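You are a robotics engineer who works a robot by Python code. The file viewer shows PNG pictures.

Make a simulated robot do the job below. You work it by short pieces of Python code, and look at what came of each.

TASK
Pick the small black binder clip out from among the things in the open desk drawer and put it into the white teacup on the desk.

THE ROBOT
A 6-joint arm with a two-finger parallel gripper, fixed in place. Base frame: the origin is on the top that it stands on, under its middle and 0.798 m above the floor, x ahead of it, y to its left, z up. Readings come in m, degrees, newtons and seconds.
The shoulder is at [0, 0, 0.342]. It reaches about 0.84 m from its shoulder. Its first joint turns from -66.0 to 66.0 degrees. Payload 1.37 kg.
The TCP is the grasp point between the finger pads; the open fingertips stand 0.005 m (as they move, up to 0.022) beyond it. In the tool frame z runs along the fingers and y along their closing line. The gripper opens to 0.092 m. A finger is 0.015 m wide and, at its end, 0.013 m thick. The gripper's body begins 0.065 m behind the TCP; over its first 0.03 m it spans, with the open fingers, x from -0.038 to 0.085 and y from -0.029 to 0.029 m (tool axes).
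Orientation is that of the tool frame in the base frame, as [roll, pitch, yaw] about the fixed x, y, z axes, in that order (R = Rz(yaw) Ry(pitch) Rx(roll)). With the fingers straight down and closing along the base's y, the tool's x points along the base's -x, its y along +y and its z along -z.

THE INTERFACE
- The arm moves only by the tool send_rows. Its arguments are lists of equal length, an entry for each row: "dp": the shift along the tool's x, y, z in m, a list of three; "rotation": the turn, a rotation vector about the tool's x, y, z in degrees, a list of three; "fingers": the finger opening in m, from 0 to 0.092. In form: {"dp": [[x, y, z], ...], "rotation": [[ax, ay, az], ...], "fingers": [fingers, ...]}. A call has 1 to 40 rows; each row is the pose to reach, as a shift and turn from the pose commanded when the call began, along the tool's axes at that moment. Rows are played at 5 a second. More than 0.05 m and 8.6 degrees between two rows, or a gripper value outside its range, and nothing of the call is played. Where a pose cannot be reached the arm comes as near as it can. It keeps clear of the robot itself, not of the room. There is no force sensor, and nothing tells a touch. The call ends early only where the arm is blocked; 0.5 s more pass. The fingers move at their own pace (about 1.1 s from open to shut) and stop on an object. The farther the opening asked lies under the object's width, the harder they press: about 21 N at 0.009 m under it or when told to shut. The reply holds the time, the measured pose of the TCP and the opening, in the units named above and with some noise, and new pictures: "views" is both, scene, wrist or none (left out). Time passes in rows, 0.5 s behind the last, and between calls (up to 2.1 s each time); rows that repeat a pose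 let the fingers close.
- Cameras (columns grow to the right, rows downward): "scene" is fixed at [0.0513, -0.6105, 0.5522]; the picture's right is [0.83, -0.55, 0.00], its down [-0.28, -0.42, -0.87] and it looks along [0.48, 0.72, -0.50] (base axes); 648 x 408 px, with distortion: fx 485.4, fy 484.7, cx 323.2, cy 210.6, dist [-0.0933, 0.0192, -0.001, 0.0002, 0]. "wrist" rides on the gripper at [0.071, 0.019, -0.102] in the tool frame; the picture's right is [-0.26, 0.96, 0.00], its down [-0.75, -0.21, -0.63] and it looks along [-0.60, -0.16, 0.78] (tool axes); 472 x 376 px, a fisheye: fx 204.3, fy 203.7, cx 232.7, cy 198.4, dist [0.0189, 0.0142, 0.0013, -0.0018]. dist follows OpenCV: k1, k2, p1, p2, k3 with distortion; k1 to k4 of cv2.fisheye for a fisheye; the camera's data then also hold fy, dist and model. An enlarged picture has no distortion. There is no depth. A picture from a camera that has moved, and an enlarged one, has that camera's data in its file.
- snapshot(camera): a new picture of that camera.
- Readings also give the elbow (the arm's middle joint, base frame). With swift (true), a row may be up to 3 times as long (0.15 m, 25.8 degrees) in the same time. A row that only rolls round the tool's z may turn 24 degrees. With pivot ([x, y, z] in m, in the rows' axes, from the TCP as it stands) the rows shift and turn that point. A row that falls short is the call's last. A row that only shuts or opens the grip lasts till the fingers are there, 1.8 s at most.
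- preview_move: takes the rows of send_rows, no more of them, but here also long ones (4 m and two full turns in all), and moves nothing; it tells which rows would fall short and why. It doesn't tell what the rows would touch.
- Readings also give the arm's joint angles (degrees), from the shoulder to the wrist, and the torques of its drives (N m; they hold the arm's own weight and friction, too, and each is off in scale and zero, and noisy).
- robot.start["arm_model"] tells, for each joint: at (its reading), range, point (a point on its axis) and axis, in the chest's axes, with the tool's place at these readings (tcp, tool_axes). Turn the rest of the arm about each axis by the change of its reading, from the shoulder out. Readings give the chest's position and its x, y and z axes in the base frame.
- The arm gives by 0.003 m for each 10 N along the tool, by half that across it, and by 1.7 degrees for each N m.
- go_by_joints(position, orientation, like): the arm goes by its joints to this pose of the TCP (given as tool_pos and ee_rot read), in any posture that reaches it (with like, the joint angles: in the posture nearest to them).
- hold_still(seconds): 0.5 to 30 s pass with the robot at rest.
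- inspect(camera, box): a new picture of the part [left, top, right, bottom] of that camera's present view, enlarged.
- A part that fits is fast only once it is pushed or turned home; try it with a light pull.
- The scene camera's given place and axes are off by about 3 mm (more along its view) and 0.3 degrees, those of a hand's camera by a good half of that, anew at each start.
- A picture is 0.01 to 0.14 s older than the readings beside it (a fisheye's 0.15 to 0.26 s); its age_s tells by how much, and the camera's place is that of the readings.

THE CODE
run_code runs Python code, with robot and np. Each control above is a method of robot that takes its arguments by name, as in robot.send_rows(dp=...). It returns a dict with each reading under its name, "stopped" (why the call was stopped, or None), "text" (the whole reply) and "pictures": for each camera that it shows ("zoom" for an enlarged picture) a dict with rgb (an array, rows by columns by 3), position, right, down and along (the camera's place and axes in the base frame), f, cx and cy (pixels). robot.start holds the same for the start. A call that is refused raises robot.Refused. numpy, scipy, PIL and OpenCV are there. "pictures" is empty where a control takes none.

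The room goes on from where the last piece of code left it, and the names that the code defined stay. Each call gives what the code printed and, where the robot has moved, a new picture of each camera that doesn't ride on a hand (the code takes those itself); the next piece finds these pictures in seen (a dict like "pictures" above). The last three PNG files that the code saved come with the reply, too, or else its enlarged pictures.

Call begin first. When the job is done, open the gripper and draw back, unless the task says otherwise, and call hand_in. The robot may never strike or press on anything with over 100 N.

Request:
begin()

```text
The code runs in /workdir/runs/start0.
time: 0.0
tool_pos: [0.3215, -0.1378, 0.3536]
ee_rot: [-179.9, 0.1, 179.9]
width: 0.092
joint angles: [23.2, 11.7, 0.0, 113.7, -0.1, 54.6, -23.1]
joint torques: [-0.08, -5.08, 0.03, -2.68, -0.04, -0.01, 0.01]
elbow: [0.0949, -0.0396, 0.6878]
chest position: [0.0004, -0.0006, 0.3418]
chest axes: [[1.0, 0.0, 0.0], [0.0, 1.0, 0.0], [0.0, 0.0, 1.0]]
at 0 s; pictures: scene
```

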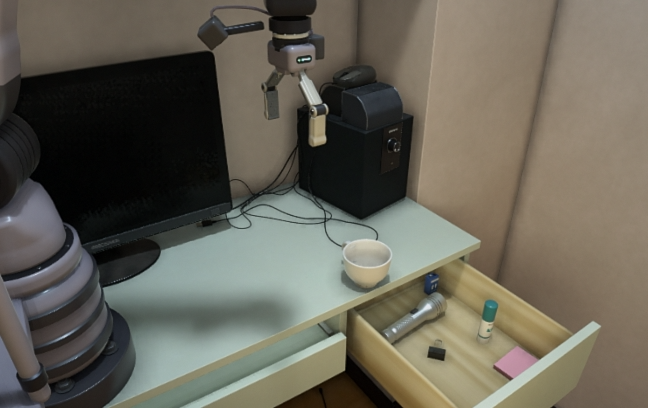

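```python
import numpy as np, cv2
from PIL import Image
print(robot.start.keys())
print(robot.start['arm_model'])
for k,p in robot.start['pictures'].items():
    print(k,{a:b for a,b in p.items() if a!='rgb'})
r=robot.inspect(camera='scene',box=[330,225,620,408])
print(r['text'])
z=r['pictures']['zoom']; print({a:b for a,b in z.items() if a!='rgb'})
Image.fromarray(z['rgb']).save('z1.png')
r=robot.inspect(camera='scene',box=[400,320,480,380])
z2=r['pictures']['zoom']; print({a:b for a,b in z2.items() if a!='rgb'})
Image.fromarray(z2['rgb']).save('z2.png')
r=robot.snapshot(camera='wrist')
w=r['pictures']['wrist']; print({a:b for a,b in w.items() if a!='rgb'})
Image.fromarray(w['rgb']).save('w1.png')
```

```text
dict_keys(['stopped', 'text', 'time', 'tool_pos', 'ee_rot', 'width', 'joint angles', 'joint torques', 'elbow', 'chest position', 'chest axes', 'pictures', 'arm_model'])
{'at': [23.18, 11.72, 0.0, 113.67, -0.08, 54.56, -23.11], 'range': [[-64.0, 64.0], [-84.0, 118.0], [0.0, 0.0], [2.0, 147.0], [-164.0, 164.0], [-115.0, 115.0], [-172.0, 172.0]], 'point': [[0.0, 0.0, -0.122], [0.0, 0.0, 0.0], [0.0201, -0.0086, 0.1053], [0.0944, -0.0404, 0.3448], [0.1781, -0.0763, 0.3174], [0.3216, -0.1377, 0.2065], [0.3216, -0.1378, 0.1385]], 'axis': [[0.0, 0.0, -1.0], [0.3936, 0.9193, 0.0], [0.0, 0.0, 0.0], [0.3936, 0.9193, 0.0], [0.7494, -0.3209, -0.5792], [0.3929, 0.9196, -0.0011], [0.0003, -0.0014, -1.0]], 'slides': [False, False, False, False, False, False, False], 'tcp': [0.3217, -0.138, 0.0125], 'tool_axes': [[-1.0, 0.0005, -0.0003], [0.0005, 1.0, -0.0014], [0.0003, -0.0014, -1.0]]}
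scene {'position': array([ 0.0513, -0.6105,  0.5522]), 'right': array([ 0.8328, -0.5535,  0.    ]), 'down': array([-0.2771, -0.4169, -0.8657]), 'along': array([ 0.4792,  0.721 , -0.5006]), 'f': 485.4, 'cx': 323.2, 'cy': 210.6, 'fy': 484.7, 'dist': array([-0.0933,  0.0192, -0.001 ,  0.0002,  0.    ]), 'model': 'radial', 'age_s': 0.113}
wrist {'position': array([ 0.2493, -0.1187,  0.4559]), 'right': array([ 0.2636,  0.9646, -0.0014]), 'down': array([ 0.7527, -0.2048,  0.6257]), 'along': array([ 0.6033, -0.166 , -0.7801]), 'f': 204.3, 'cx': 232.7, 'cy': 198.4, 'fy': 203.7, 'dist': array([ 0.0189,  0.0142,  0.0013, -0.0018]), 'model': 'fisheye', 'age_s': 0.235}
2.12 times; it has an f, cx and cy of its own
{'position': array([ 0.0513, -0.6105,  0.5522]), 'right': array([ 0.8328, -0.5535,  0.    ]), 'down': array([-0.2771, -0.4169, -0.8657]), 'along': array([ 0.4792,  0.721 , -0.5006]), 'f': 1028.1, 'cx': -13.9, 'cy': -30.6, 'age_s': 0.113}
{'position': array([ 0.0513, -0.6105,  0.5522]), 'right': array([ 0.8328, -0.5535,  0.    ]), 'down': array([-0.2771, -0.4169, -0.8657]), 'along': array([ 0.4792,  0.721 , -0.5006]), 'f': 3160.1, 'cx': -449.6, 'cy': -719.0, 'age_s': 0.113}
{'position': array([ 0.2493, -0.1187,  0.4559]), 'right': array([ 0.2636,  0.9646, -0.0014]), 'down': array([ 0.7527, -0.2048,  0.6257]), 'along': array([ 0.6033, -0.166 , -0.7801]), 'f': 204.3, 'cx': 232.7, 'cy': 198.4, 'fy': 203.7, 'dist': array([ 0.0189,  0.0142,  0.0013, -0.0018]), 'model': 'fisheye', 'age_s': 0.235}
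at 0 s; pictures: z1.png, z2.png, w1.png
```

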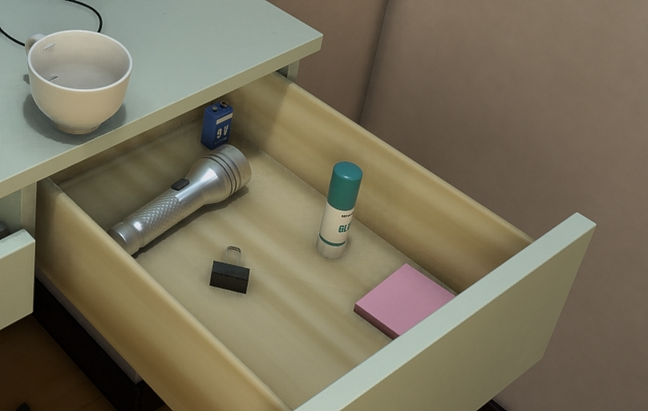

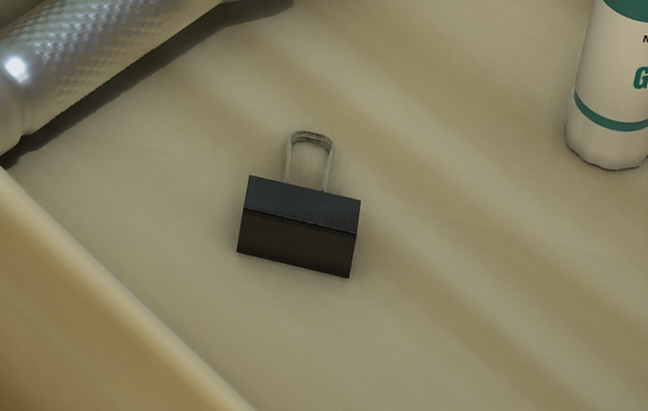

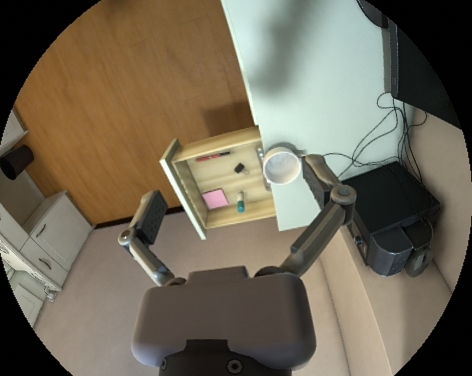

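```python
from scipy.spatial.transform import Rotation as Rot
def ray(p,u,v):
    if p.get('model')=='fisheye':
        K=np.array([[p['f'],0,p['cx']],[0,p['fy'],p['cy']],[0,0,1.]])
        x,y=cv2.fisheye.undistortPoints(np.array([[[u,v]]],float),K,np.array(p['dist']))[0,0]
    elif p.get('model')=='radial':
        K=np.array([[p['f'],0,p['cx']],[0,p['fy'],p['cy']],[0,0,1.]])
        x,y=cv2.undistortPoints(np.array([[[u,v]]],float),K,np.array(p['dist']))[0,0]
    else:
        x,y=(u-p['cx'])/p['f'],(v-p['cy'])/p['f']
    d=x*np.array(p['right'])+y*np.array(p['down'])+np.array(p['along'])
    return np.array(p['position']),d/np.linalg.norm(d)
def proj(p,X):
    d=np.array(X)-p['position']
    c=np.array([d@p['right'],d@p['down'],d@p['along']])
    if p.get('model') in('fisheye','radial'):
        K=np.array([[p['f'],0,p['cx']],[0,p['fy'],p['cy']],[0,0,1.]])
        if p['model']=='fisheye':
            return cv2.fisheye.projectPoints(c.reshape(1,1,3),np.zeros(3),np.zeros(3),K,np.array(p['dist']))[0][0,0]
        return cv2.projectPoints(c.reshape(1,1,3),np.zeros(3),np.zeros(3),K,np.array(p['dist']))[0][0,0]
    return np.array([p['cx']+p['f']*c[0]/c[2],p['cy']+p['f']*c[1]/c[2]])
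def tri(*rays):
    A=np.zeros((3,3));b=np.zeros(3)
    for o,d in rays:
        M=np.eye(3)-np.outer(d,d);A+=M;b+=M@o
    X=np.linalg.solve(A,b)
    return X,[float(np.linalg.norm(np.cross(X-o,d))) for o,d in rays]
def onz(p,u,v,z):
    o,d=ray(p,u,v);return o+d*(z-o[2])/d[2]
def save(p,n): Image.fromarray(p['rgb']).save(n)
z1=z
r=robot.inspect(camera='wrist',box=[155,115,315,245]);wz=r['pictures']['zoom'];save(wz,'wz.png');print({a:b for a,b in wz.items() if a!='rgb'})
r=robot.inspect(camera='wrist',box=[210,135,305,205]);wz2=r['pictures']['zoom'];save(wz2,'wz2.png');print({a:b for a,b in wz2.items() if a!='rgb'})
r=robot.inspect(camera='scene',box=[320,225,420,300]);cz=r['pictures']['zoom'];save(cz,'cz.png');print({a:b for a,b in cz.items() if a!='rgb'})
```

```text
{'position': array([ 0.2493, -0.1187,  0.4559]), 'right': array([ 0.2636,  0.9646, -0.0014]), 'down': array([ 0.7527, -0.2048,  0.6257]), 'along': array([ 0.6033, -0.166 , -0.7801]), 'f': 541.8, 'cx': 228.3, 'cy': 293.1, 'age_s': 0.235}
{'position': array([ 0.2493, -0.1187,  0.4559]), 'right': array([ 0.2636,  0.9646, -0.0014]), 'down': array([ 0.7527, -0.2048,  0.6257]), 'along': array([ 0.6033, -0.166 , -0.7801]), 'f': 952.9, 'cx': 109.6, 'cy': 379.2, 'age_s': 0.235}
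{'position': array([ 0.0513, -0.6105,  0.5522]), 'right': array([ 0.8328, -0.5535,  0.    ]), 'down': array([-0.2771, -0.4169, -0.8657]), 'along': array([ 0.4792,  0.721 , -0.5006]), 'f': 2629.1, 'cx': 68.6, 'cy': -78.1, 'age_s': 0.113}
at 0 s; pictures: wz.png, wz2.png, cz.png
```

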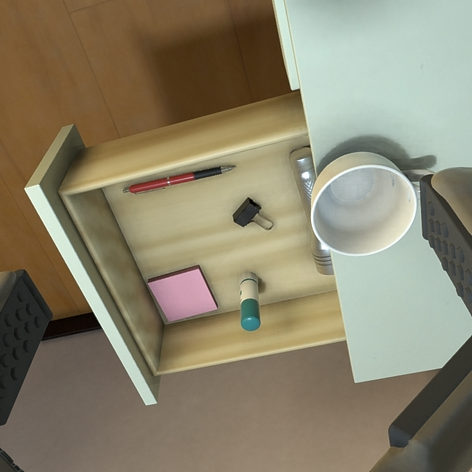

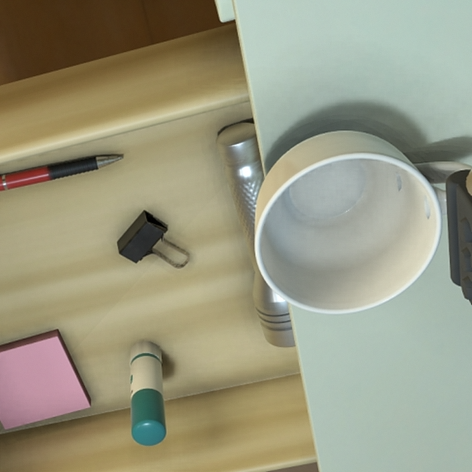

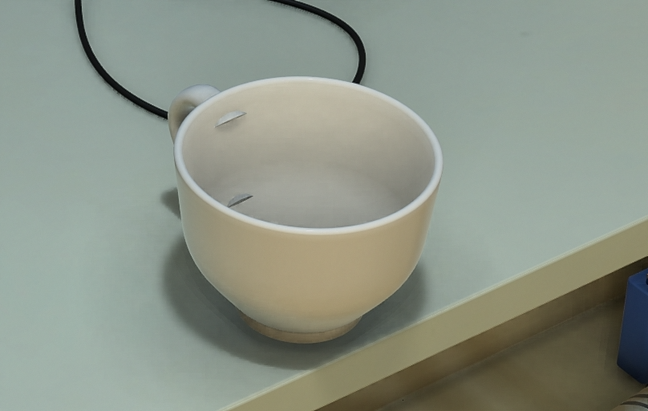

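```python
print('handle tip',tri(ray(z2,312,134),ray(wz2,186,262)))
print('body',tri(ray(z2,300,222),ray(wz2,141,236)))
print('cup rim centre',tri(ray(cz,308,154),ray(wz2,348,233)))
print('glue top',tri(ray(z1,347,170),ray(wz2,149,433)))
print('desk corner',tri(ray(z1,322,36),ray(wz,355,382)))
print('drawer front far corner',tri(ray(z1,595,224),ray(wz,146,405)),tri(ray(z1,578,213),ray(wz,157,403)))
print('pink corner',tri(ray(z1,407,264),ray(wz,217,308)),tri(ray(z1,355,303),ray(wz,199,268)))
for name,p,pts in [('z2',z2,[(249,175),(361,200),(357,233),(244,208),(237,252),(349,277)])]:
    for zz in(-0.08,-0.09,-0.1):
        print(zz,[onz(p,u,v,zz)[:2].round(4) for u,v in pts])
```

```text
handle tip (array([ 0.61998414, -0.16308268, -0.13951697]), [0.0010820728307869938, 0.0010820728307870309])
body (array([ 0.58778725, -0.18897627, -0.13459313]), [0.0013485427674620046, 0.0013485427674620317])
cup rim centre (array([ 0.5012119 , -0.07085821,  0.06041116]), [0.0017719815764894436, 0.0017719815764893104])
glue top (array([ 0.69333351, -0.21179636, -0.04729978]), [0.00028661182402490125, 0.0002866118240250215])
desk corner (array([ 7.79357105e-01, -1.01204286e-01, -1.15774305e-04]), [0.0002833825460824452, 0.0002833825460825337])
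drawer front far corner (array([ 0.77514092, -0.37832256, -0.02028399]), [0.0001020062180726854, 0.00010200621807267596]) (array([ 0.77746618, -0.36358292, -0.02195702]), [0.000225076415533118, 0.00022507641553329126])
pink corner (array([ 0.72846826, -0.26720075, -0.13357842]), [0.000979462822809279, 0.0009794628228092669]) (array([ 0.65389253, -0.27097792, -0.13336109]), [0.0007990154360901887, 0.0007990154360902613])
-0.08 [array([ 0.5473, -0.2029]), array([ 0.5658, -0.2258]), array([ 0.5564, -0.2334]), array([ 0.5378, -0.2107]), array([ 0.5255, -0.2207]), array([ 0.5436, -0.2429])]
-0.09 [array([ 0.5552, -0.1964]), array([ 0.5739, -0.2197]), array([ 0.5644, -0.2275]), array([ 0.5455, -0.2043]), array([ 0.533 , -0.2146]), array([ 0.5514, -0.2371])]
-0.1 [array([ 0.563, -0.19 ]), array([ 0.582 , -0.2137]), array([ 0.5724, -0.2215]), array([ 0.5532, -0.198 ]), array([ 0.5405, -0.2084]), array([ 0.5592, -0.2313])]
at 0 s; pictures: none, as the robot has not moved
```

```python
S=robot.start['pictures']['scene']
print('cam',proj(S,w['position']),'tcp',proj(S,[0.3215,-0.1378,0.3536]))
r=robot.inspect(camera='scene',box=[170,0,400,160]);gz=r['pictures']['zoom'];save(gz,'gz.png')
print('near wall front top', tri(ray(z1,285,408),ray(wz,60,192)))
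for zz in(-0.03,-0.04,-0.05):
    print(zz,'near wall',[onz(z1,u,v,zz).round(3) for u,v in[(48,180),(285,408)]],[onz(wz,u,v,zz).round(3) for u,v in[(300,92),(85,150)]])
    print(zz,'far wall',[onz(z1,u,v,zz).round(3) for u,v in[(280,72),(532,240)]],[onz(wz,u,v,zz).round(3) for u,v in[(345,339),(160,374)]])
print('desk edge',[onz(z1,u,v,0).round(3) for u,v in[(0,181),(322,36)]],[onz(wz,u,v,0).round(3) for u,v in[(286,0),(355,382)]])
print('flash head',tri(ray(z1,232,168),ray(wz2,280,330)))
am=robot.start['arm_model']
def fk(q):
    T=np.eye(4)
    pts=[]
    for i in range(7):
        a=np.array(am['axis'][i]);p=np.array(am['point'][i])
        pts.append(T[:3,:3]@p+T[:3,3]+[0,0,0.342])
        if np.linalg.norm(a)<.5: continue
        R=Rot.from_rotvec(a/np.linalg.norm(a)*np.radians(q[i]-am['at'][i])).as_matrix()
        M=np.eye(4);M[:3,:3]=R;M[:3,3]=p-R@p;T=T@M
    return T[:3,:3]@np.array(am['tcp'])+T[:3,3]+[0,0,0.342],T[:3,:3]@np.array(am['tool_axes']).T,pts
for e in(2,10,15,20,25,30,40,50):
    q=list(am['at']);q[3]=e
    print(e,np.linalg.norm(fk(q)[2][5]-[0,0,.342]))
```

```text
cam [220.10511423  41.14822863] tcp [292.09650251 125.74221763]
near wall front top (array([ 0.45793487, -0.352659  , -0.03461259]), [0.00016760946658576098, 0.00016760946658585387])
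-0.03 near wall [array([ 0.457, -0.093, -0.03 ]), array([ 0.455, -0.355, -0.03 ])] [array([ 0.421, -0.101, -0.03 ]), array([ 0.421, -0.307, -0.03 ])]
-0.03 far wall [array([ 0.735, -0.094, -0.03 ]), array([ 0.729, -0.357, -0.03 ])] [array([ 0.733, -0.102, -0.03 ]), array([ 0.732, -0.344, -0.03 ])]
-0.04 near wall [array([ 0.464, -0.084, -0.04 ]), array([ 0.462, -0.35 , -0.04 ])] [array([ 0.425, -0.1  , -0.04 ]), array([ 0.425, -0.311, -0.04 ])]
-0.04 far wall [array([ 0.747, -0.085, -0.04 ]), array([ 0.741, -0.352, -0.04 ])] [array([ 0.743, -0.102, -0.04 ]), array([ 0.742, -0.349, -0.04 ])]
-0.05 near wall [array([ 0.471, -0.076, -0.05 ]), array([ 0.469, -0.346, -0.05 ])] [array([ 0.429, -0.1  , -0.05 ]), array([ 0.429, -0.315, -0.05 ])]
-0.05 far wall [array([ 0.759, -0.076, -0.05 ]), array([ 0.753, -0.348, -0.05 ])] [array([ 0.753, -0.102, -0.05 ]), array([ 0.752, -0.353, -0.05 ])]
desk edge [array([ 0.404, -0.1  ,  0.   ]), array([ 0.779, -0.101,  0.   ])] [array([ 0.341, -0.099,  0.   ]), array([ 0.78 , -0.101,  0.   ])]
flash head (array([ 0.67285938, -0.10651392, -0.10968501]), [0.0016930023305785733, 0.0016930023305786667])
2 0.6410210253532541
10 0.6429600826323133
15 0.6426038479242443
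20 0.6410417647962984
25 0.6382769343192687
30 0.634314848353129
40 0.6228327953162102
50 0.606687090320663
at 0 s; pictures: gz.png
```

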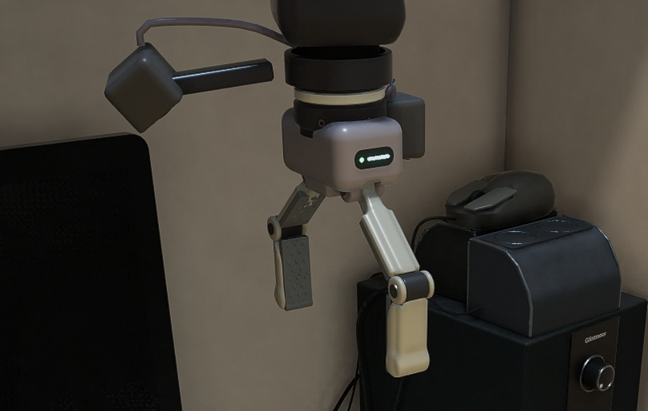

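```python
def Rof(r): return Rot.from_euler('xyz',r['ee_rot'],degrees=True)
def Rtool(az,lean_az,lean):
    a=np.radians(az)
    x=np.array([np.cos(a),np.sin(a),0]);zt=np.array([0,0,-1.]);y=np.cross(zt,x)
    R0=Rot.from_matrix(np.c_[x,y,zt])
    l=np.radians(lean_az);d=np.array([np.cos(l),np.sin(l),0])
    ax=np.cross(zt,d)
    return Rot.from_rotvec(ax*np.radians(lean))*R0
st={'p':np.array(robot.start['tool_pos']),'R':Rof(robot.start),'f':0.092}
def rows(p,R,f=None,step=0.03,astep=6.,hold=0,n=None):
    f=st['f'] if f is None else f
    dp=st['R'].inv().apply(np.array(p)-st['p'])
    rv=(st['R'].inv()*R).as_rotvec(degrees=True)
    if n is None: n=int(max(1,np.ceil(np.linalg.norm(dp)/step),np.ceil(np.linalg.norm(rv)/astep)))
    s=[(i+1)/n for i in range(n)]+[1.]*hold
    return dict(dp=[(dp*k).tolist() for k in s],rotation=[(rv*k).tolist() for k in s],fingers=[f]*len(s))
def show(r):
    print('t',r['time'],'stopped',r['stopped'],'pos',r['tool_pos'],'rot',r['ee_rot'],'w',r['width']);print('  q',r['joint angles'],'tq',r['joint torques'])
def move(p,R=None,f=None,views='none',**k):
    R=st['R'] if R is None else R
    a=rows(p,R,f,**k)
    r=robot.send_rows(**a,views=views)
    show(r)
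    if r['stopped']:
        print(r['text']); st['p']=np.array(r['tool_pos']);st['R']=Rof(r)
    else:
        st['p']=np.array(p,float);st['R']=R
    if f is not None: st['f']=f
    print('  err mm',((np.array(r['tool_pos'])-p)*1000).round(1),'deg',(Rof(r)*R.inv()).as_rotvec(degrees=True).round(2))
    return r
def prev(p,R,**k):
    r=robot.preview_move(**rows(p,R,**k));print(r['text']);return r
prev([0.42,-0.2,0.28],Rtool(25,0,10))
```

```text
every row is in reach
at 0 s; pictures: scene
```

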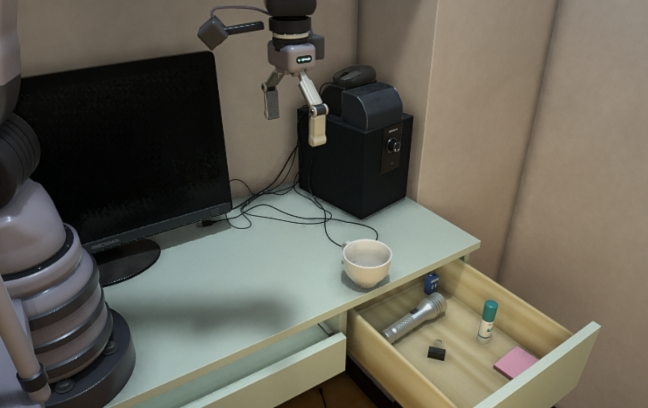

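```python
r=move([0.42,-0.2,0.28],Rtool(25,0,10))
prev([0.57,-0.2,0.08],Rtool(30,0,22))
r=robot.snapshot(camera='wrist');save(r['pictures']['wrist'],'w2.png')
```

```text
t 5.6 stopped None pos [0.4208, -0.2005, 0.2797] rot [175.7, -9.1, 25.5] w 0.092
  q [27.3, 29.9, 0.0, 102.1, 7.4, 39.2, 122.3] tq [0.13, -7.58, -0.01, -2.52, 0.1, -0.3, 0.04]
  err mm [ 0.8 -0.5 -0.3] deg [-0.01 -0.06  0.16]
every row is in reach
at 6 s; pictures: scene, w2.png
```

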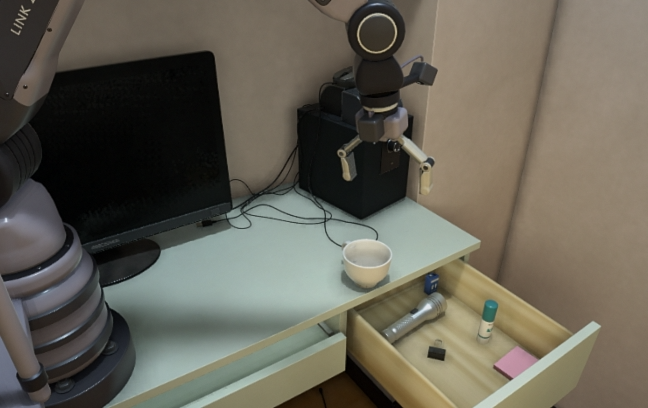

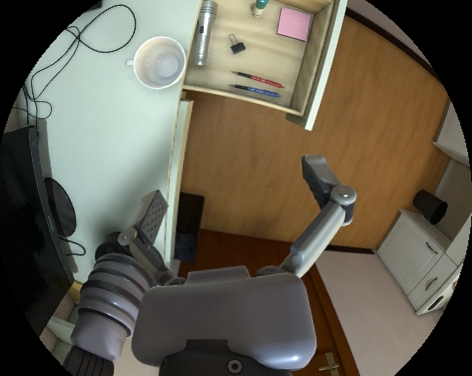

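```python
r=robot.inspect(camera='wrist',box=[115,20,205,110]);wc=r['pictures']['zoom'];save(wc,'wc.png')
r=move([0.565,-0.205,0.06],Rtool(30,0,22),f=0.06)
robot.hold_still(seconds=0.5)
r=robot.snapshot(camera='wrist');w3=r['pictures']['wrist'];save(w3,'w3.png')
u,v=proj(w3,[0.595,-0.183,-0.137]);print(u,v)
r=robot.inspect(camera='wrist',box=[int(u-35),int(v-35),int(u+35),int(v+35)]);w3z=r['pictures']['zoom'];save(w3z,'w3z.png')
```

```text
t 8.0 stopped None pos [0.5638, -0.2044, 0.06] rot [168.7, -19.1, 31.9] w 0.06
  q [22.6, 67.6, 0.0, 76.7, 29.2, 17.4, 100.8] tq [0.04, -11.0, 0.01, -2.1, 0.03, -0.2, 0.03]
  err mm [-1.2  0.6  0. ] deg [ 0.19 -0.08  0.03]
211.2716313024702 133.33774742872828
at 8 s; pictures: scene, wc.png, w3.png, w3z.png
```

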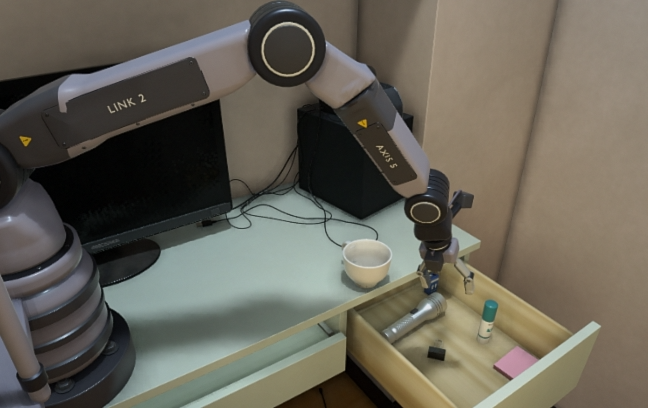

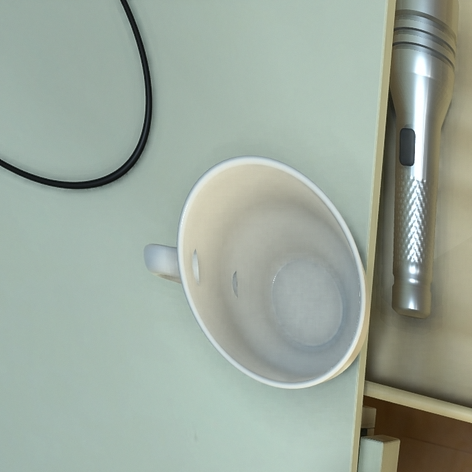

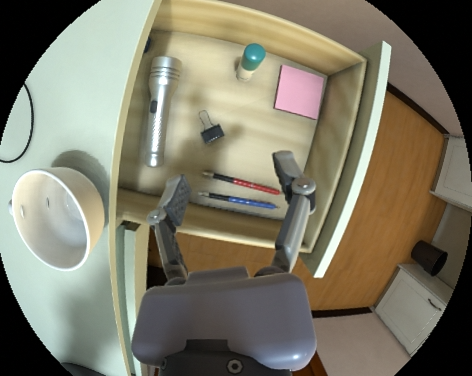

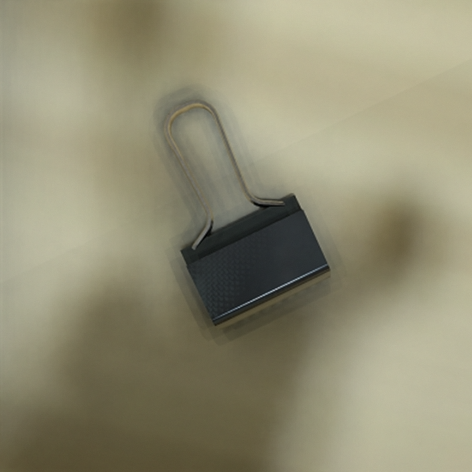

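```python
for n,a,b in [('spineL',(213,322),(244,208)),('spineR',(329,266),(357,233)),('mouthL',(181,250),(249,175)),('mouthR',(294,195),(361,200)),('tip',(187,105),(312,132))]:
    X,e=tri(ray(w3z,*a),ray(z2,*b));print(n,X.round(4),np.round(e,4))
    if n=='spineL':sl=X
    if n=='spineR':sr=X
for X,uv in((sl,(237,252)),(sr,(349,277))):
    print('bottom',tri((X,np.array([0,0,1.])),ray(z2,*uv)))
print(np.linalg.norm(sr-sl),np.degrees(np.arctan2(*(sr-sl)[[1,0]])))
from scipy.optimize import least_squares
rim={'cz':(cz,[(175,152),(441,160),(305,77),(318,233),(230,216),(405,210),(400,103),(215,100)]),
 'wc':(wc,[(180,245),(245,158),(363,300),(295,387),(205,325),(325,200)]),
 'wz2':(wz2,[(256,240),(441,222),(355,154),(335,312),(290,182),(410,283)])}
def res(x):
    o=[]
    for p,pts in rim.values():
        for u,v in pts:
            X=onz(p,u,v,x[2]);o.append(np.hypot(*(X[:2]-x[:2]))-x[3])
    return o
s=least_squares(res,[0.5,-0.07,0.06,0.045]);print(s.x,np.round(s.fun,4))
cup=s.x
print('pens',[onz(w3,u,v,-0.138).round(3) for u,v in[(203,172),(283,193),(198,193),(278,207)]])
print('flash',[onz(w3,u,v,-0.125).round(3) for u,v in[(163,165),(170,100),(181,62)]])
```

```text
spineL [ 0.5776 -0.1779 -0.1317] [0.0001 0.0001]
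spineR [ 0.5975 -0.203  -0.1313] [0.0002 0.0002]
mouthL [ 0.5924 -0.1662 -0.1373] [0.0003 0.0003]
mouthR [ 0.6122 -0.1911 -0.1371] [0. 0.]
tip [ 0.6261 -0.1602 -0.1439] [0.0008 0.0008]
bottom (array([ 0.57761512, -0.17788176, -0.14949282]), [2.8995888565791914e-06, 2.8995888566733196e-06])
bottom (array([ 0.59746088, -0.20288574, -0.14902347]), [0.000141456576008995, 0.0001414565760089682])
0.032063712956502 -51.568382355519496
[ 0.50853709 -0.06953748  0.05719926  0.04352414] [ 0.0031 -0.0037  0.0032 -0.0018  0.0012 -0.0048 -0.0005  0.0022 -0.0003
  0.0071  0.0018 -0.0066 -0.0074  0.0058  0.0026 -0.001   0.0044 -0.0046
  0.0039 -0.0045]
pens [array([ 0.533, -0.184, -0.138]), array([ 0.528, -0.322, -0.138]), array([ 0.497, -0.183, -0.138]), array([ 0.502, -0.321, -0.138])]
flash [array([ 0.533, -0.121, -0.125]), array([ 0.632, -0.112, -0.125]), array([ 0.693, -0.113, -0.125])]
at 8 s; pictures: none, as the robot has not moved
```

```python
def Rg(az,al,be):
    return Rtool(az,az-90,be)*Rtool(az,0,0).inv()*Rtool(az,az,al)
RG=Rg(35,20,5)
print(RG.as_matrix().round(3))
zt=RG.as_matrix()[:,2]
P=np.array([0.5953,-0.1843,-0.142])
G=P-0.02*zt
print(G)
prev(G,RG)
H=G-0.03*zt+[0,0,0.055]
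r=move(H,RG,f=0.032,hold=3)
robot.hold_still(seconds=0.5)
r=robot.snapshot(camera='wrist');w4=r['pictures']['wrist'];save(w4,'w4.png');r4=r
u,v=proj(w4,H+0.01*zt);print(u,v)
r=robot.inspect(camera='wrist',box=[int(u-65),int(v-75),int(u+65),int(v+55)]);w4z=r['pictures']['zoom'];save(w4z,'w4z.png')
u,v=proj(S,H);print(u,v)
r=robot.inspect(camera='scene',box=[int(u-60),int(v-30),int(u+60),int(v+55)]);s4z=r['pictures']['zoom'];save(s4z,'s4z.png')
```

```text
[[ 0.753  0.571  0.327]
 [ 0.563 -0.816  0.129]
 [ 0.341  0.087 -0.936]]
[ 0.58875716 -0.18688173 -0.12327766]
every row is in reach
t 9.9 stopped None pos [0.5774, -0.1923, -0.039] rot [174.7, -19.9, 36.8] w 0.0317
  q [22.8, 84.9, 0.0, 56.6, 32.5, 27.2, 93.8] tq [-0.04, -11.48, 0.04, -2.16, 0.16, -0.24, -0.04]
  err mm [-1.5 -1.5  1.2] deg [ 0.    0.03 -0.01]
231.94151816256996 178.5069991565491
439.9682306032641 318.4334804544378
at 10 s; pictures: scene, w4.png, w4z.png, s4z.png
```

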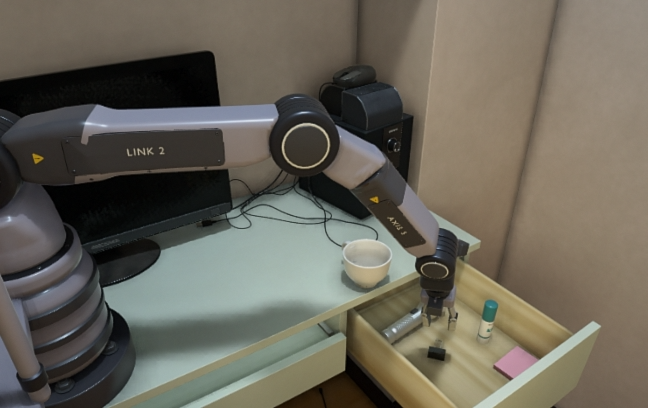

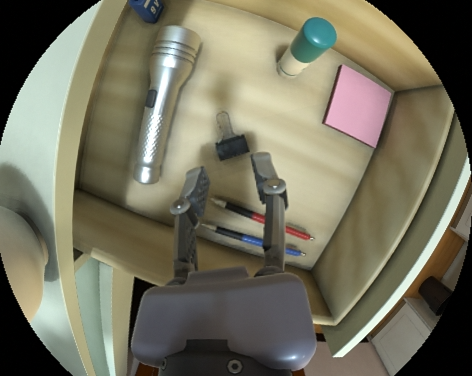

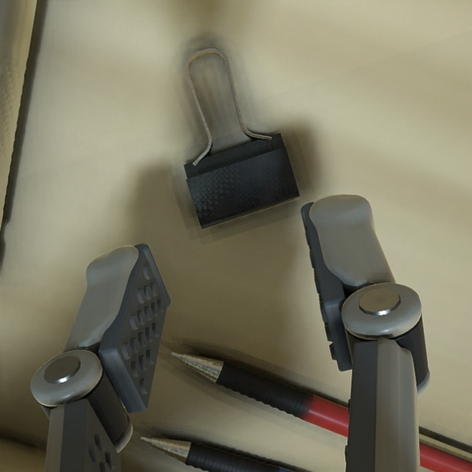

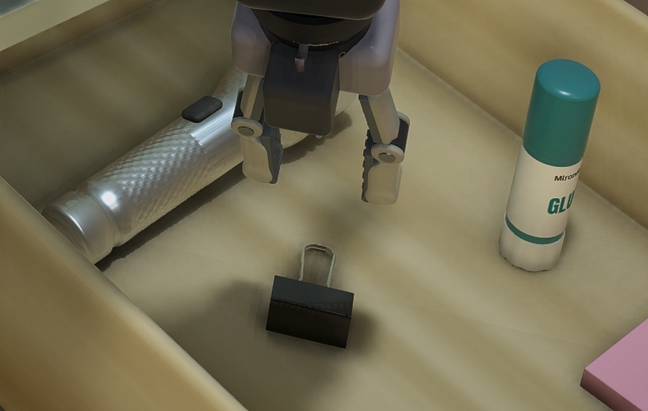

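```python
Rm=Rof(r4);pm=np.array(r4['tool_pos'])
def totool(X): return Rm.inv().apply(X-pm)
def onplane_tool(p,u,v,ax,val):
    o,d=ray(p,u,v);o=totool(o);d=Rm.inv().apply(d);return o+d*(val-o[ax])/d[ax]
print(onplane_tool(w4z,147,245,1,-0.016),onplane_tool(w4z,170,300,1,-0.016),onplane_tool(w4z,146,406,1,-0.016))
print(onplane_tool(w4z,302,207,0,0.0075),onplane_tool(w4z,147,245,0,0.0075))
print('scene tips',onplane_tool(s4z,277,183,0,-0.0075),onplane_tool(s4z,363,199,0,-0.0075))
C={}
for n,a,b,c in [('spineL',(213,322),(244,208),(200,224)),('spineR',(329,266),(357,233),(299,195)),('mouthL',(181,250),(249,175),(184,165)),('mouthR',(294,195),(361,200),(280,134))]:
    X,e=tri(ray(w3z,*a),ray(z2,*b),ray(w4z,*c));print(n,X.round(4),np.round(e,4),onz(w4z,*c,X[2]).round(4))
```

```text
Traceback (most recent call last):
  File "code10", line 2, in <module>
    Rm=Rof(r4);pm=np.array(r4['tool_pos'])
  File "code5", line 2, in Rof
    def Rof(r): return Rot.from_euler('xyz',r['ee_rot'],degrees=True)
                                            ~^^^^^^^^^^
KeyError: 'ee_rot'
at 10 s; pictures: none, as the robot has not moved
```

```python
r4=robot.hold_still(seconds=0.5);show(r4)
Rm=Rof(r4);pm=np.array(r4['tool_pos'])
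def totool(X): return Rm.inv().apply(X-pm)
def onplane_tool(p,u,v,ax,val):
    o,d=ray(p,u,v);o=totool(o);d=Rm.inv().apply(d);return (o+d*(val-o[ax])/d[ax]).round(4)
print(onplane_tool(w4z,147,245,1,-0.016),onplane_tool(w4z,170,300,1,-0.016),onplane_tool(w4z,146,406,1,-0.016))
print(onplane_tool(w4z,302,207,0,0.0075),onplane_tool(w4z,147,245,0,0.0075))
print('scene tips',onplane_tool(s4z,277,183,0,-0.0075),onplane_tool(s4z,363,199,0,-0.0075))
for n,a,b,c in [('spineL',(213,322),(244,208),(200,224)),('spineR',(329,266),(357,233),(299,195)),('mouthL',(181,250),(249,175),(184,165)),('mouthR',(294,195),(361,200),(280,134))]:
    X,e=tri(ray(w3z,*a),ray(z2,*b),ray(w4z,*c));print(n,X.round(4),np.round(e,4),onz(w4z,*c,X[2]).round(4))
```

```text
t 10.9 stopped None pos [0.5774, -0.1924, -0.0388] rot [174.7, -19.9, 36.8] w 0.0317
  q [22.8, 84.9, 0.0, 56.7, 32.5, 27.2, 93.7] tq [-0.08, -11.06, 0.06, -2.34, 0.09, -0.16, 0.02]
[ 0.014  -0.016   0.0142] [ 0.0004 -0.016   0.0145] [ 0.0034 -0.016  -0.0206]
[0.0075 0.0145 0.0271] [ 0.0075 -0.0199  0.0271]
scene tips [-0.0075 -0.0175  0.0217] [-0.0075  0.0151  0.0213]
spineL [ 0.5783 -0.1772 -0.1328] [0.001  0.0002 0.0009] [ 0.5788 -0.1764 -0.1328]
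spineR [ 0.598  -0.2027 -0.1319] [0.0006 0.0003 0.0005] [ 0.5984 -0.2024 -0.1319]
mouthL [ 0.5931 -0.1657 -0.1382] [0.0008 0.0004 0.0007] [ 0.5937 -0.1653 -0.1382]
mouthR [ 0.6128 -0.1907 -0.1378] [0.0006 0.0001 0.0006] [ 0.6132 -0.1904 -0.1378]
at 11 s; pictures: scene
```

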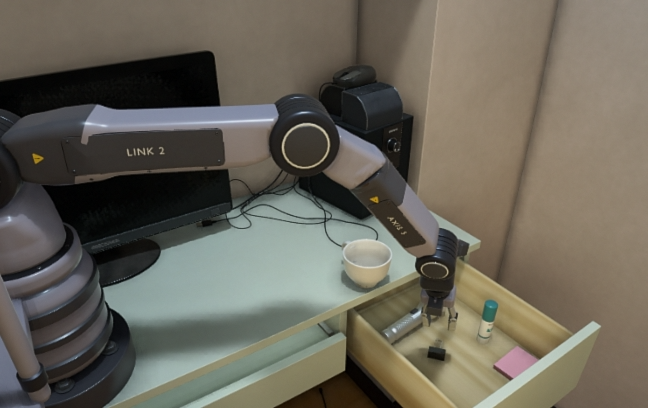

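```python
yt=RG.as_matrix()[:,1];xt=RG.as_matrix()[:,0]
P=np.array([0.5955,-0.1840,-0.142])
G=P-0.0215*zt+0.0015*yt
def sync(r):
    st['p']=np.array(r['tool_pos']);st['R']=Rof(r)
sync(r4)
r=move(st['p'],RG,f=0.052,hold=2)
r=move(G-0.022*zt,RG,step=0.012,hold=2)
def look(tag,c):
    r=robot.snapshot(camera='wrist');w=r['pictures']['wrist'];save(w,'w'+tag+'.png')
    u,v=proj(w,c)
    wz=robot.inspect(camera='wrist',box=[int(u-75),int(v-75),int(u+75),int(v+75)])['pictures']['zoom'];save(wz,'wz'+tag+'.png')
    u,v=proj(S,c)
    sz=robot.inspect(camera='scene',box=[int(u-52),int(v-40),int(u+52),int(v+26)])['pictures']['zoom'];save(sz,'sz'+tag+'.png')
    return w,wz,sz
w5,w5z,s5z=look('5',P);r5=r
```

```text
t 12.1 stopped None pos [0.5774, -0.1924, -0.0388] rot [174.7, -19.9, 36.8] w 0.052
  q [22.8, 84.9, 0.0, 56.7, 32.5, 27.2, 93.7] tq [-0.05, -11.19, 0.02, -2.35, 0.1, -0.14, 0.02]
  err mm [0. 0. 0.] deg [ 0.    0.03 -0.01]
t 13.8 stopped None pos [0.5821, -0.1888, -0.1026] rot [174.8, -19.9, 36.8] w 0.052
  q [22.3, 96.6, 0.0, 42.1, 29.6, 29.6, 97.4] tq [-0.1, -11.48, 0.04, -2.29, 0.18, -0.3, -0.05]
  err mm [-0.   2.  -1.5] deg [0.08 0.08 0.02]
at 14 s; pictures: scene, w5.png, wz5.png, sz5.png
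```

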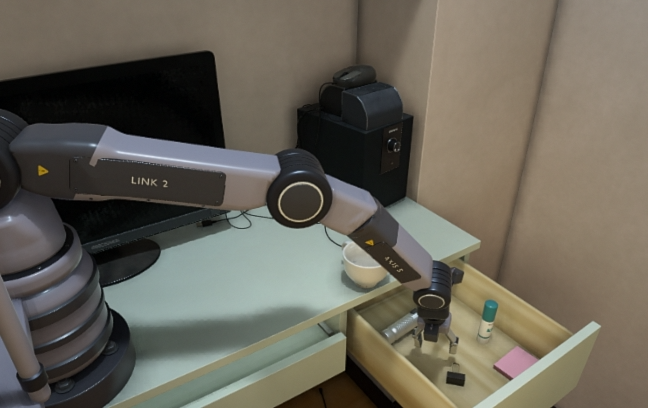

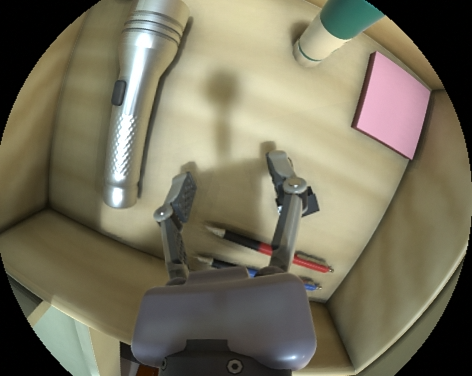

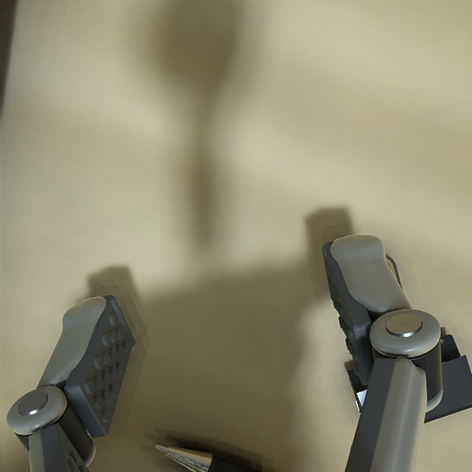

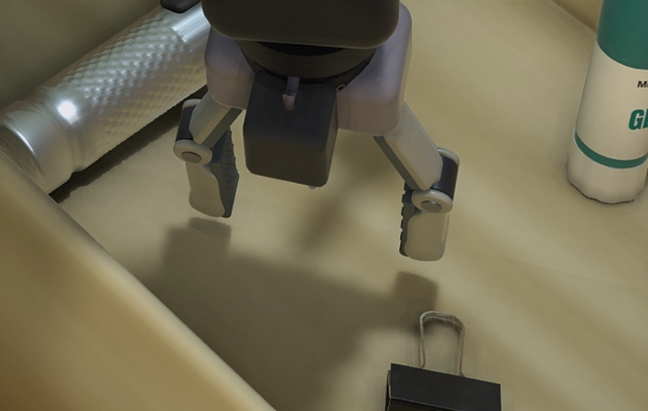

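```python
r=move(H+[0,-0.02,0.0],RG,step=0.015,hold=2)
c=onz(S,456,378,-0.138);print(c)
sa=robot.inspect(camera='scene',box=[420,345,500,405])['pictures']['zoom']
r6=robot.hold_still(seconds=1.5);show(r6)
w6=robot.snapshot(camera='wrist')['pictures']['wrist'];save(w6,'w6.png')
u,v=proj(w6,c)
w6z=robot.inspect(camera='wrist',box=[int(u-55),int(v-55),int(u+55),int(v+55)])['pictures']['zoom'];save(w6z,'w6z.png')
s6z=robot.inspect(camera='scene',box=[420,345,500,405])['pictures']['zoom'];save(s6z,'s6z.png')
print(np.abs(cv2.GaussianBlur(sa['rgb'],(5,5),0).astype(int)-cv2.GaussianBlur(s6z['rgb'],(5,5),0)).max())
```

```text
t 15.3 stopped None pos [0.5799, -0.2097, -0.0398] rot [174.7, -19.9, 36.8] w 0.052
  q [24.4, 86.6, 0.0, 52.2, 30.3, 30.0, 94.8] tq [-0.06, -10.88, 0.04, -2.63, 0.04, -0.07, 0.07]
  err mm [1.  1.1 0.4] deg [ 0.    0.03 -0.01]
[ 0.57724615 -0.25066585 -0.138     ]
t 16.8 stopped None pos [0.5799, -0.2096, -0.04] rot [174.7, -19.9, 36.8] w 0.052
  q [24.4, 86.7, 0.0, 52.2, 30.2, 30.1, 94.9] tq [-0.06, -11.26, 0.04, -2.4, 0.1, -0.18, 0.02]
3
at 17 s; pictures: scene, w6.png, w6z.png, s6z.png
```

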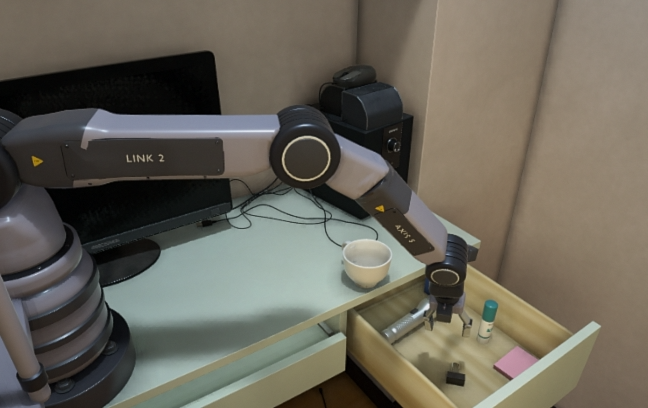

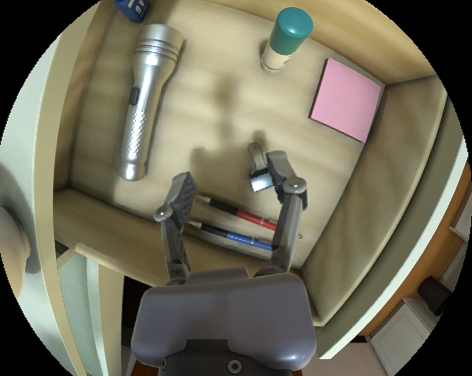

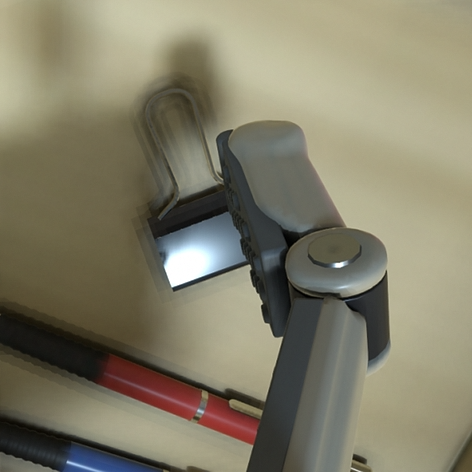

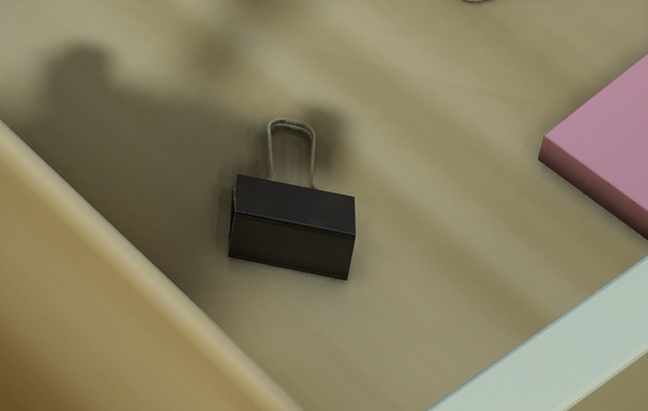

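```python
sl=onz(s6z,234,211,-0.132);sr=onz(s6z,354,235,-0.132);ml=onz(s6z,237,174,-0.1375);mr=onz(s6z,354,196,-0.1375)
print(sl,sr,ml,mr)
print(tri(ray(s6z,234,211),ray(w6z,173,290)),tri(ray(s6z,237,174),ray(w6z,147,219)))
d=(sr-sl)+(mr-ml);azw=np.degrees(np.arctan2(d[1],d[0]));print(np.linalg.norm(d)/2,azw,azw+90)
c=(sl+sr+ml+mr)/4;print(c)
print('red pen',[onz(w6,u,v,-0.142).round(3) for u,v in[(198,198),(275,226)]],'blue',[onz(w6,u,v,-0.142).round(3) for u,v in[(188,224),(272,246)]])
print('pink',[onz(w6,u,v,-0.135).round(3) for u,v in[(311,116),(366,140)]])
for az in(azw+90,azw+86,azw+82):
  for al in(15,20,25):
    o=[]
    for be in(5,7,9,11,13):
        R=Rg(az,al,be);Wr=np.r_[c[:2],-0.142]-0.2155*R.as_matrix()[:,2]
        o.append(round(np.linalg.norm(Wr-[0,0,.342]),4))
    print(round(az),al,o)
```

```text
[ 0.56156154 -0.24203606 -0.132     ] [ 0.58275351 -0.26590428 -0.132     ] [ 0.57594097 -0.23037423 -0.1375    ] [ 0.59733362 -0.25387519 -0.1375    ]
(array([ 0.5625054 , -0.24161207, -0.13309156]), [0.0002089412793100107, 0.00020894127930990992]) (array([ 0.57765781, -0.22871975, -0.14002429]), [0.0003325436435550269, 0.0003325436435550134])
0.03184842858848462 -48.044634370237944 41.955365629762056
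[ 0.57939741 -0.24804744 -0.13475   ]
red pen [array([ 0.531, -0.185, -0.142]), array([ 0.53 , -0.283, -0.142])] blue [array([ 0.495, -0.183, -0.142]), array([ 0.503, -0.292, -0.142])]
pink [array([ 0.663, -0.267, -0.135]), array([ 0.671, -0.342, -0.135])]
42 15 [np.float64(0.6534), np.float64(0.6476), np.float64(0.642), np.float64(0.6365), np.float64(0.6312)]
42 20 [np.float64(0.6507), np.float64(0.645), np.float64(0.6395), np.float64(0.6342), np.float64(0.6291)]
42 25 [np.float64(0.6495), np.float64(0.644), np.float64(0.6387), np.float64(0.6336), np.float64(0.6286)]
38 15 [np.float64(0.6506), np.float64(0.645), np.float64(0.6395), np.float64(0.6343), np.float64(0.6293)]
38 20 [np.float64(0.6468), np.float64(0.6413), np.float64(0.636), np.float64(0.6309), np.float64(0.6259)]
38 25 [np.float64(0.6445), np.float64(0.6392), np.float64(0.6341), np.float64(0.6291), np.float64(0.6243)]
34 15 [np.float64(0.6479), np.float64(0.6426), np.float64(0.6374), np.float64(0.6324), np.float64(0.6276)]
34 20 [np.float64(0.6431), np.float64(0.6378), np.float64(0.6327), np.float64(0.6278), np.float64(0.6231)]
34 25 [np.float64(0.6397), np.float64(0.6346), np.float64(0.6297), np.float64(0.625), np.float64(0.6204)]
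at 17 s; pictures: none, as the robot has not moved
```

```python
RG=Rg(37.5,20,9);xt,yt,zt=RG.as_matrix().T
P=np.array([0.5797,-0.2478,-0.141])
G=P-0.0215*zt+0.001*yt
print(G,zt)
prev(G,RG)
r=move(G-0.03*zt+[0,0,0.035],RG,f=0.05,step=0.02,hold=1)
sync(r)
r=move(G-0.022*zt,RG,step=0.012,hold=2)
w7,w7z,s7z=look('7',P);r7=r
```

```text
[ 0.5725434  -0.25055267 -0.12088891] [ 0.36083094  0.09158548 -0.92812345]
every row is in reach
t 18.0 stopped None pos [0.5626, -0.2514, -0.0581] rot [170.6, -19.8, 40.9] w 0.0504
  q [28.7, 88.9, 0.0, 51.6, 33.8, 27.5, 83.5] tq [-0.03, -11.5, 0.05, -2.2, 0.12, -0.21, 0.02]
  err mm [ 0.9  1.9 -0.1] deg [0.16 0.06 0.2 ]
t 19.3 stopped None pos [0.564, -0.2533, -0.1018] rot [170.6, -19.8, 40.8] w 0.0504
  q [28.8, 97.4, 0.0, 40.0, 30.8, 30.1, 86.9] tq [-0.44, -11.29, 0.01, -2.34, 0.2, -0.29, -0.05]
  err mm [-0.6 -0.7 -1.3] deg [0.16 0.06 0.1 ]
at 19 s; pictures: scene, w7.png, wz7.png, sz7.png
```

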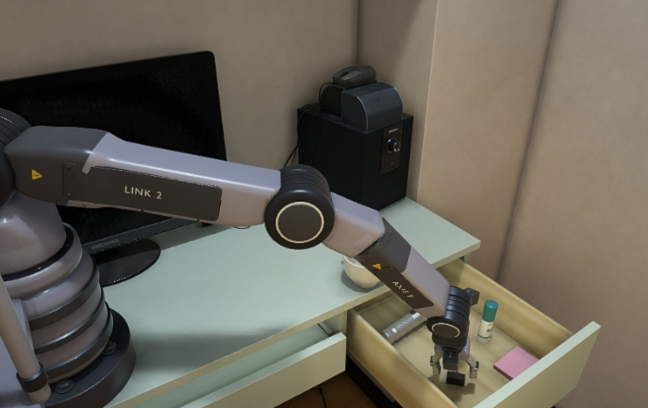

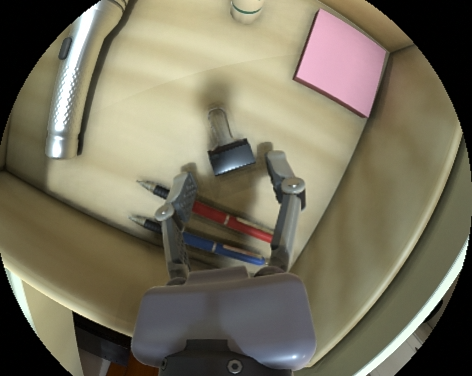

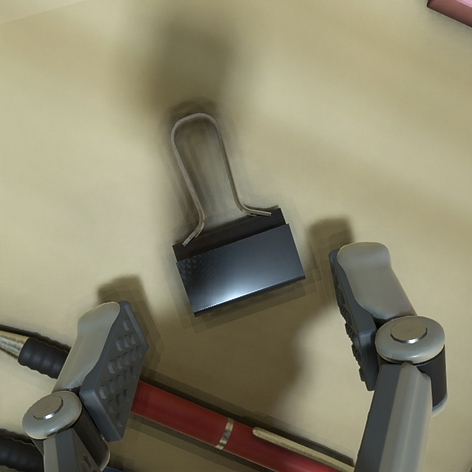

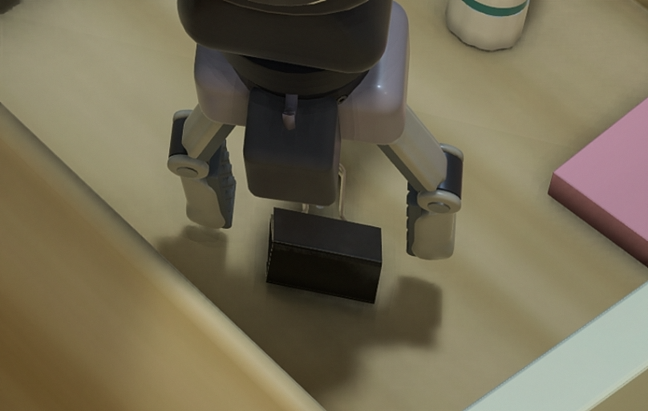

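```python
Rm=Rof(r7);pm=np.array(r7['tool_pos'])
for n,a,b in [('spineL',(193,312),(271,243)),('spineR',(305,277),(380,263)),('mouthL',(173,246),(274,208)),('mouthR',(280,207),(381,227))]:
    X,e=tri(ray(w7z,*a),ray(s7z,*b));print(n,X.round(4),np.round(e,4),totool(X).round(4))
sync(r7)
r=move(G+[0,0,0.0005],RG,step=0.006,hold=2)
w8,w8z,s8z=look('8',P);r8=r
```

```text
spineL [ 0.5624 -0.2413 -0.1343] [0.0001 0.0001] [-0.0047 -0.0154  0.0308]
spineR [ 0.5835 -0.2659 -0.1329] [0.0005 0.0005] [-0.0044  0.0168  0.0347]
mouthL [ 0.5769 -0.2294 -0.1394] [0.0002 0.0002] [ 0.0112 -0.0167  0.0418]
mouthR [ 0.5986 -0.2529 -0.1392] [0.0002 0.0002] [0.0122 0.0148 0.0472]
t 20.6 stopped None pos [0.574, -0.2499, -0.1193] rot [170.2, -19.5, 40.7] w 0.0504
  q [27.9, 103.6, 0.0, 28.9, 26.3, 33.6, 92.8] tq [-0.05, -11.21, 0.09, -2.46, 0.2, -0.34, -0.03]
  err mm [1.5 0.7 1.1] deg [-0.33  0.04 -0.14]
at 21 s; pictures: scene, w8.png, wz8.png, sz8.png
```

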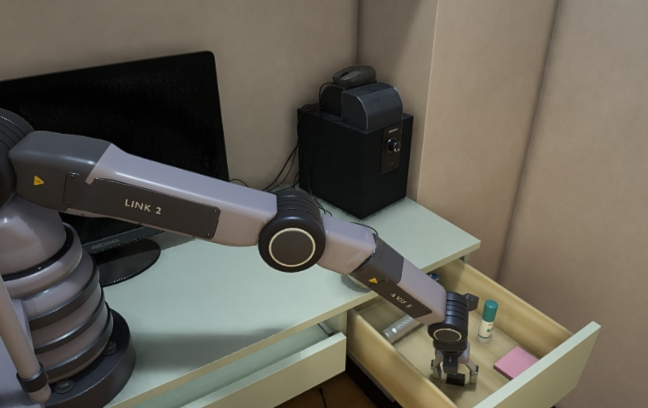

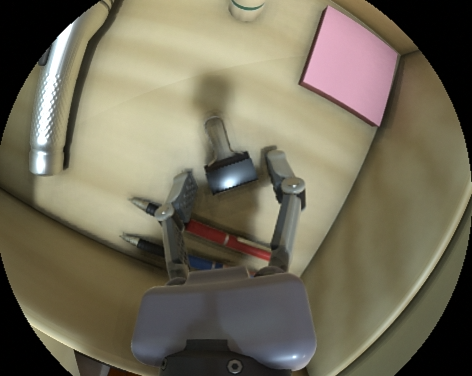

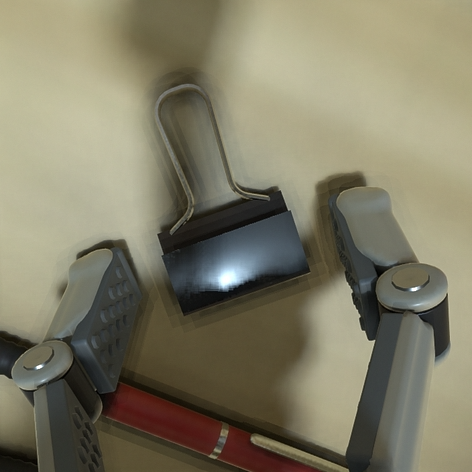

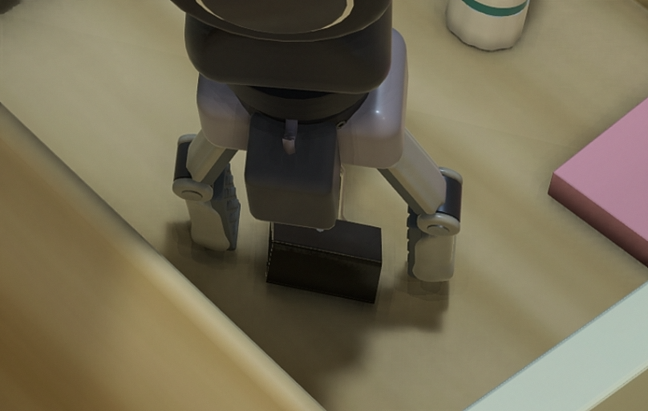

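```python
sync(r8)
r=move(st['p']+[-0.001,-0.0008,-0.002],RG,hold=1)
a=robot.send_rows(dp=[[0,0,0]]*7,rotation=[[0,0,0]]*7,fingers=[0.044,0.038,0.033,0.028,0.022,0.022,0.022],views='none');show(a);st['f']=0.022
w9,w9z,s9z=look('9',P);r9=a
```

```text
t 21.4 stopped None pos [0.5733, -0.2501, -0.1198] rot [170.5, -19.8, 40.6] w 0.0509
  q [28.0, 104.2, 0.0, 27.4, 26.1, 34.7, 93.2] tq [1.49, -9.18, 0.01, -2.19, -0.31, -0.46, -0.05]
  err mm [0.3 0.6 1.5] deg [ 0.08 -0.   -0.14]
t 24.0 stopped None pos [0.573, -0.2507, -0.1187] rot [170.7, -20.0, 40.7] w 0.0336
  q [28.2, 103.8, 0.0, 28.3, 26.9, 34.5, 92.3] tq [0.58, -9.56, 0.0, -2.5, -0.08, -1.08, -0.05]
at 24 s; pictures: scene, w9.png, wz9.png, sz9.png
```

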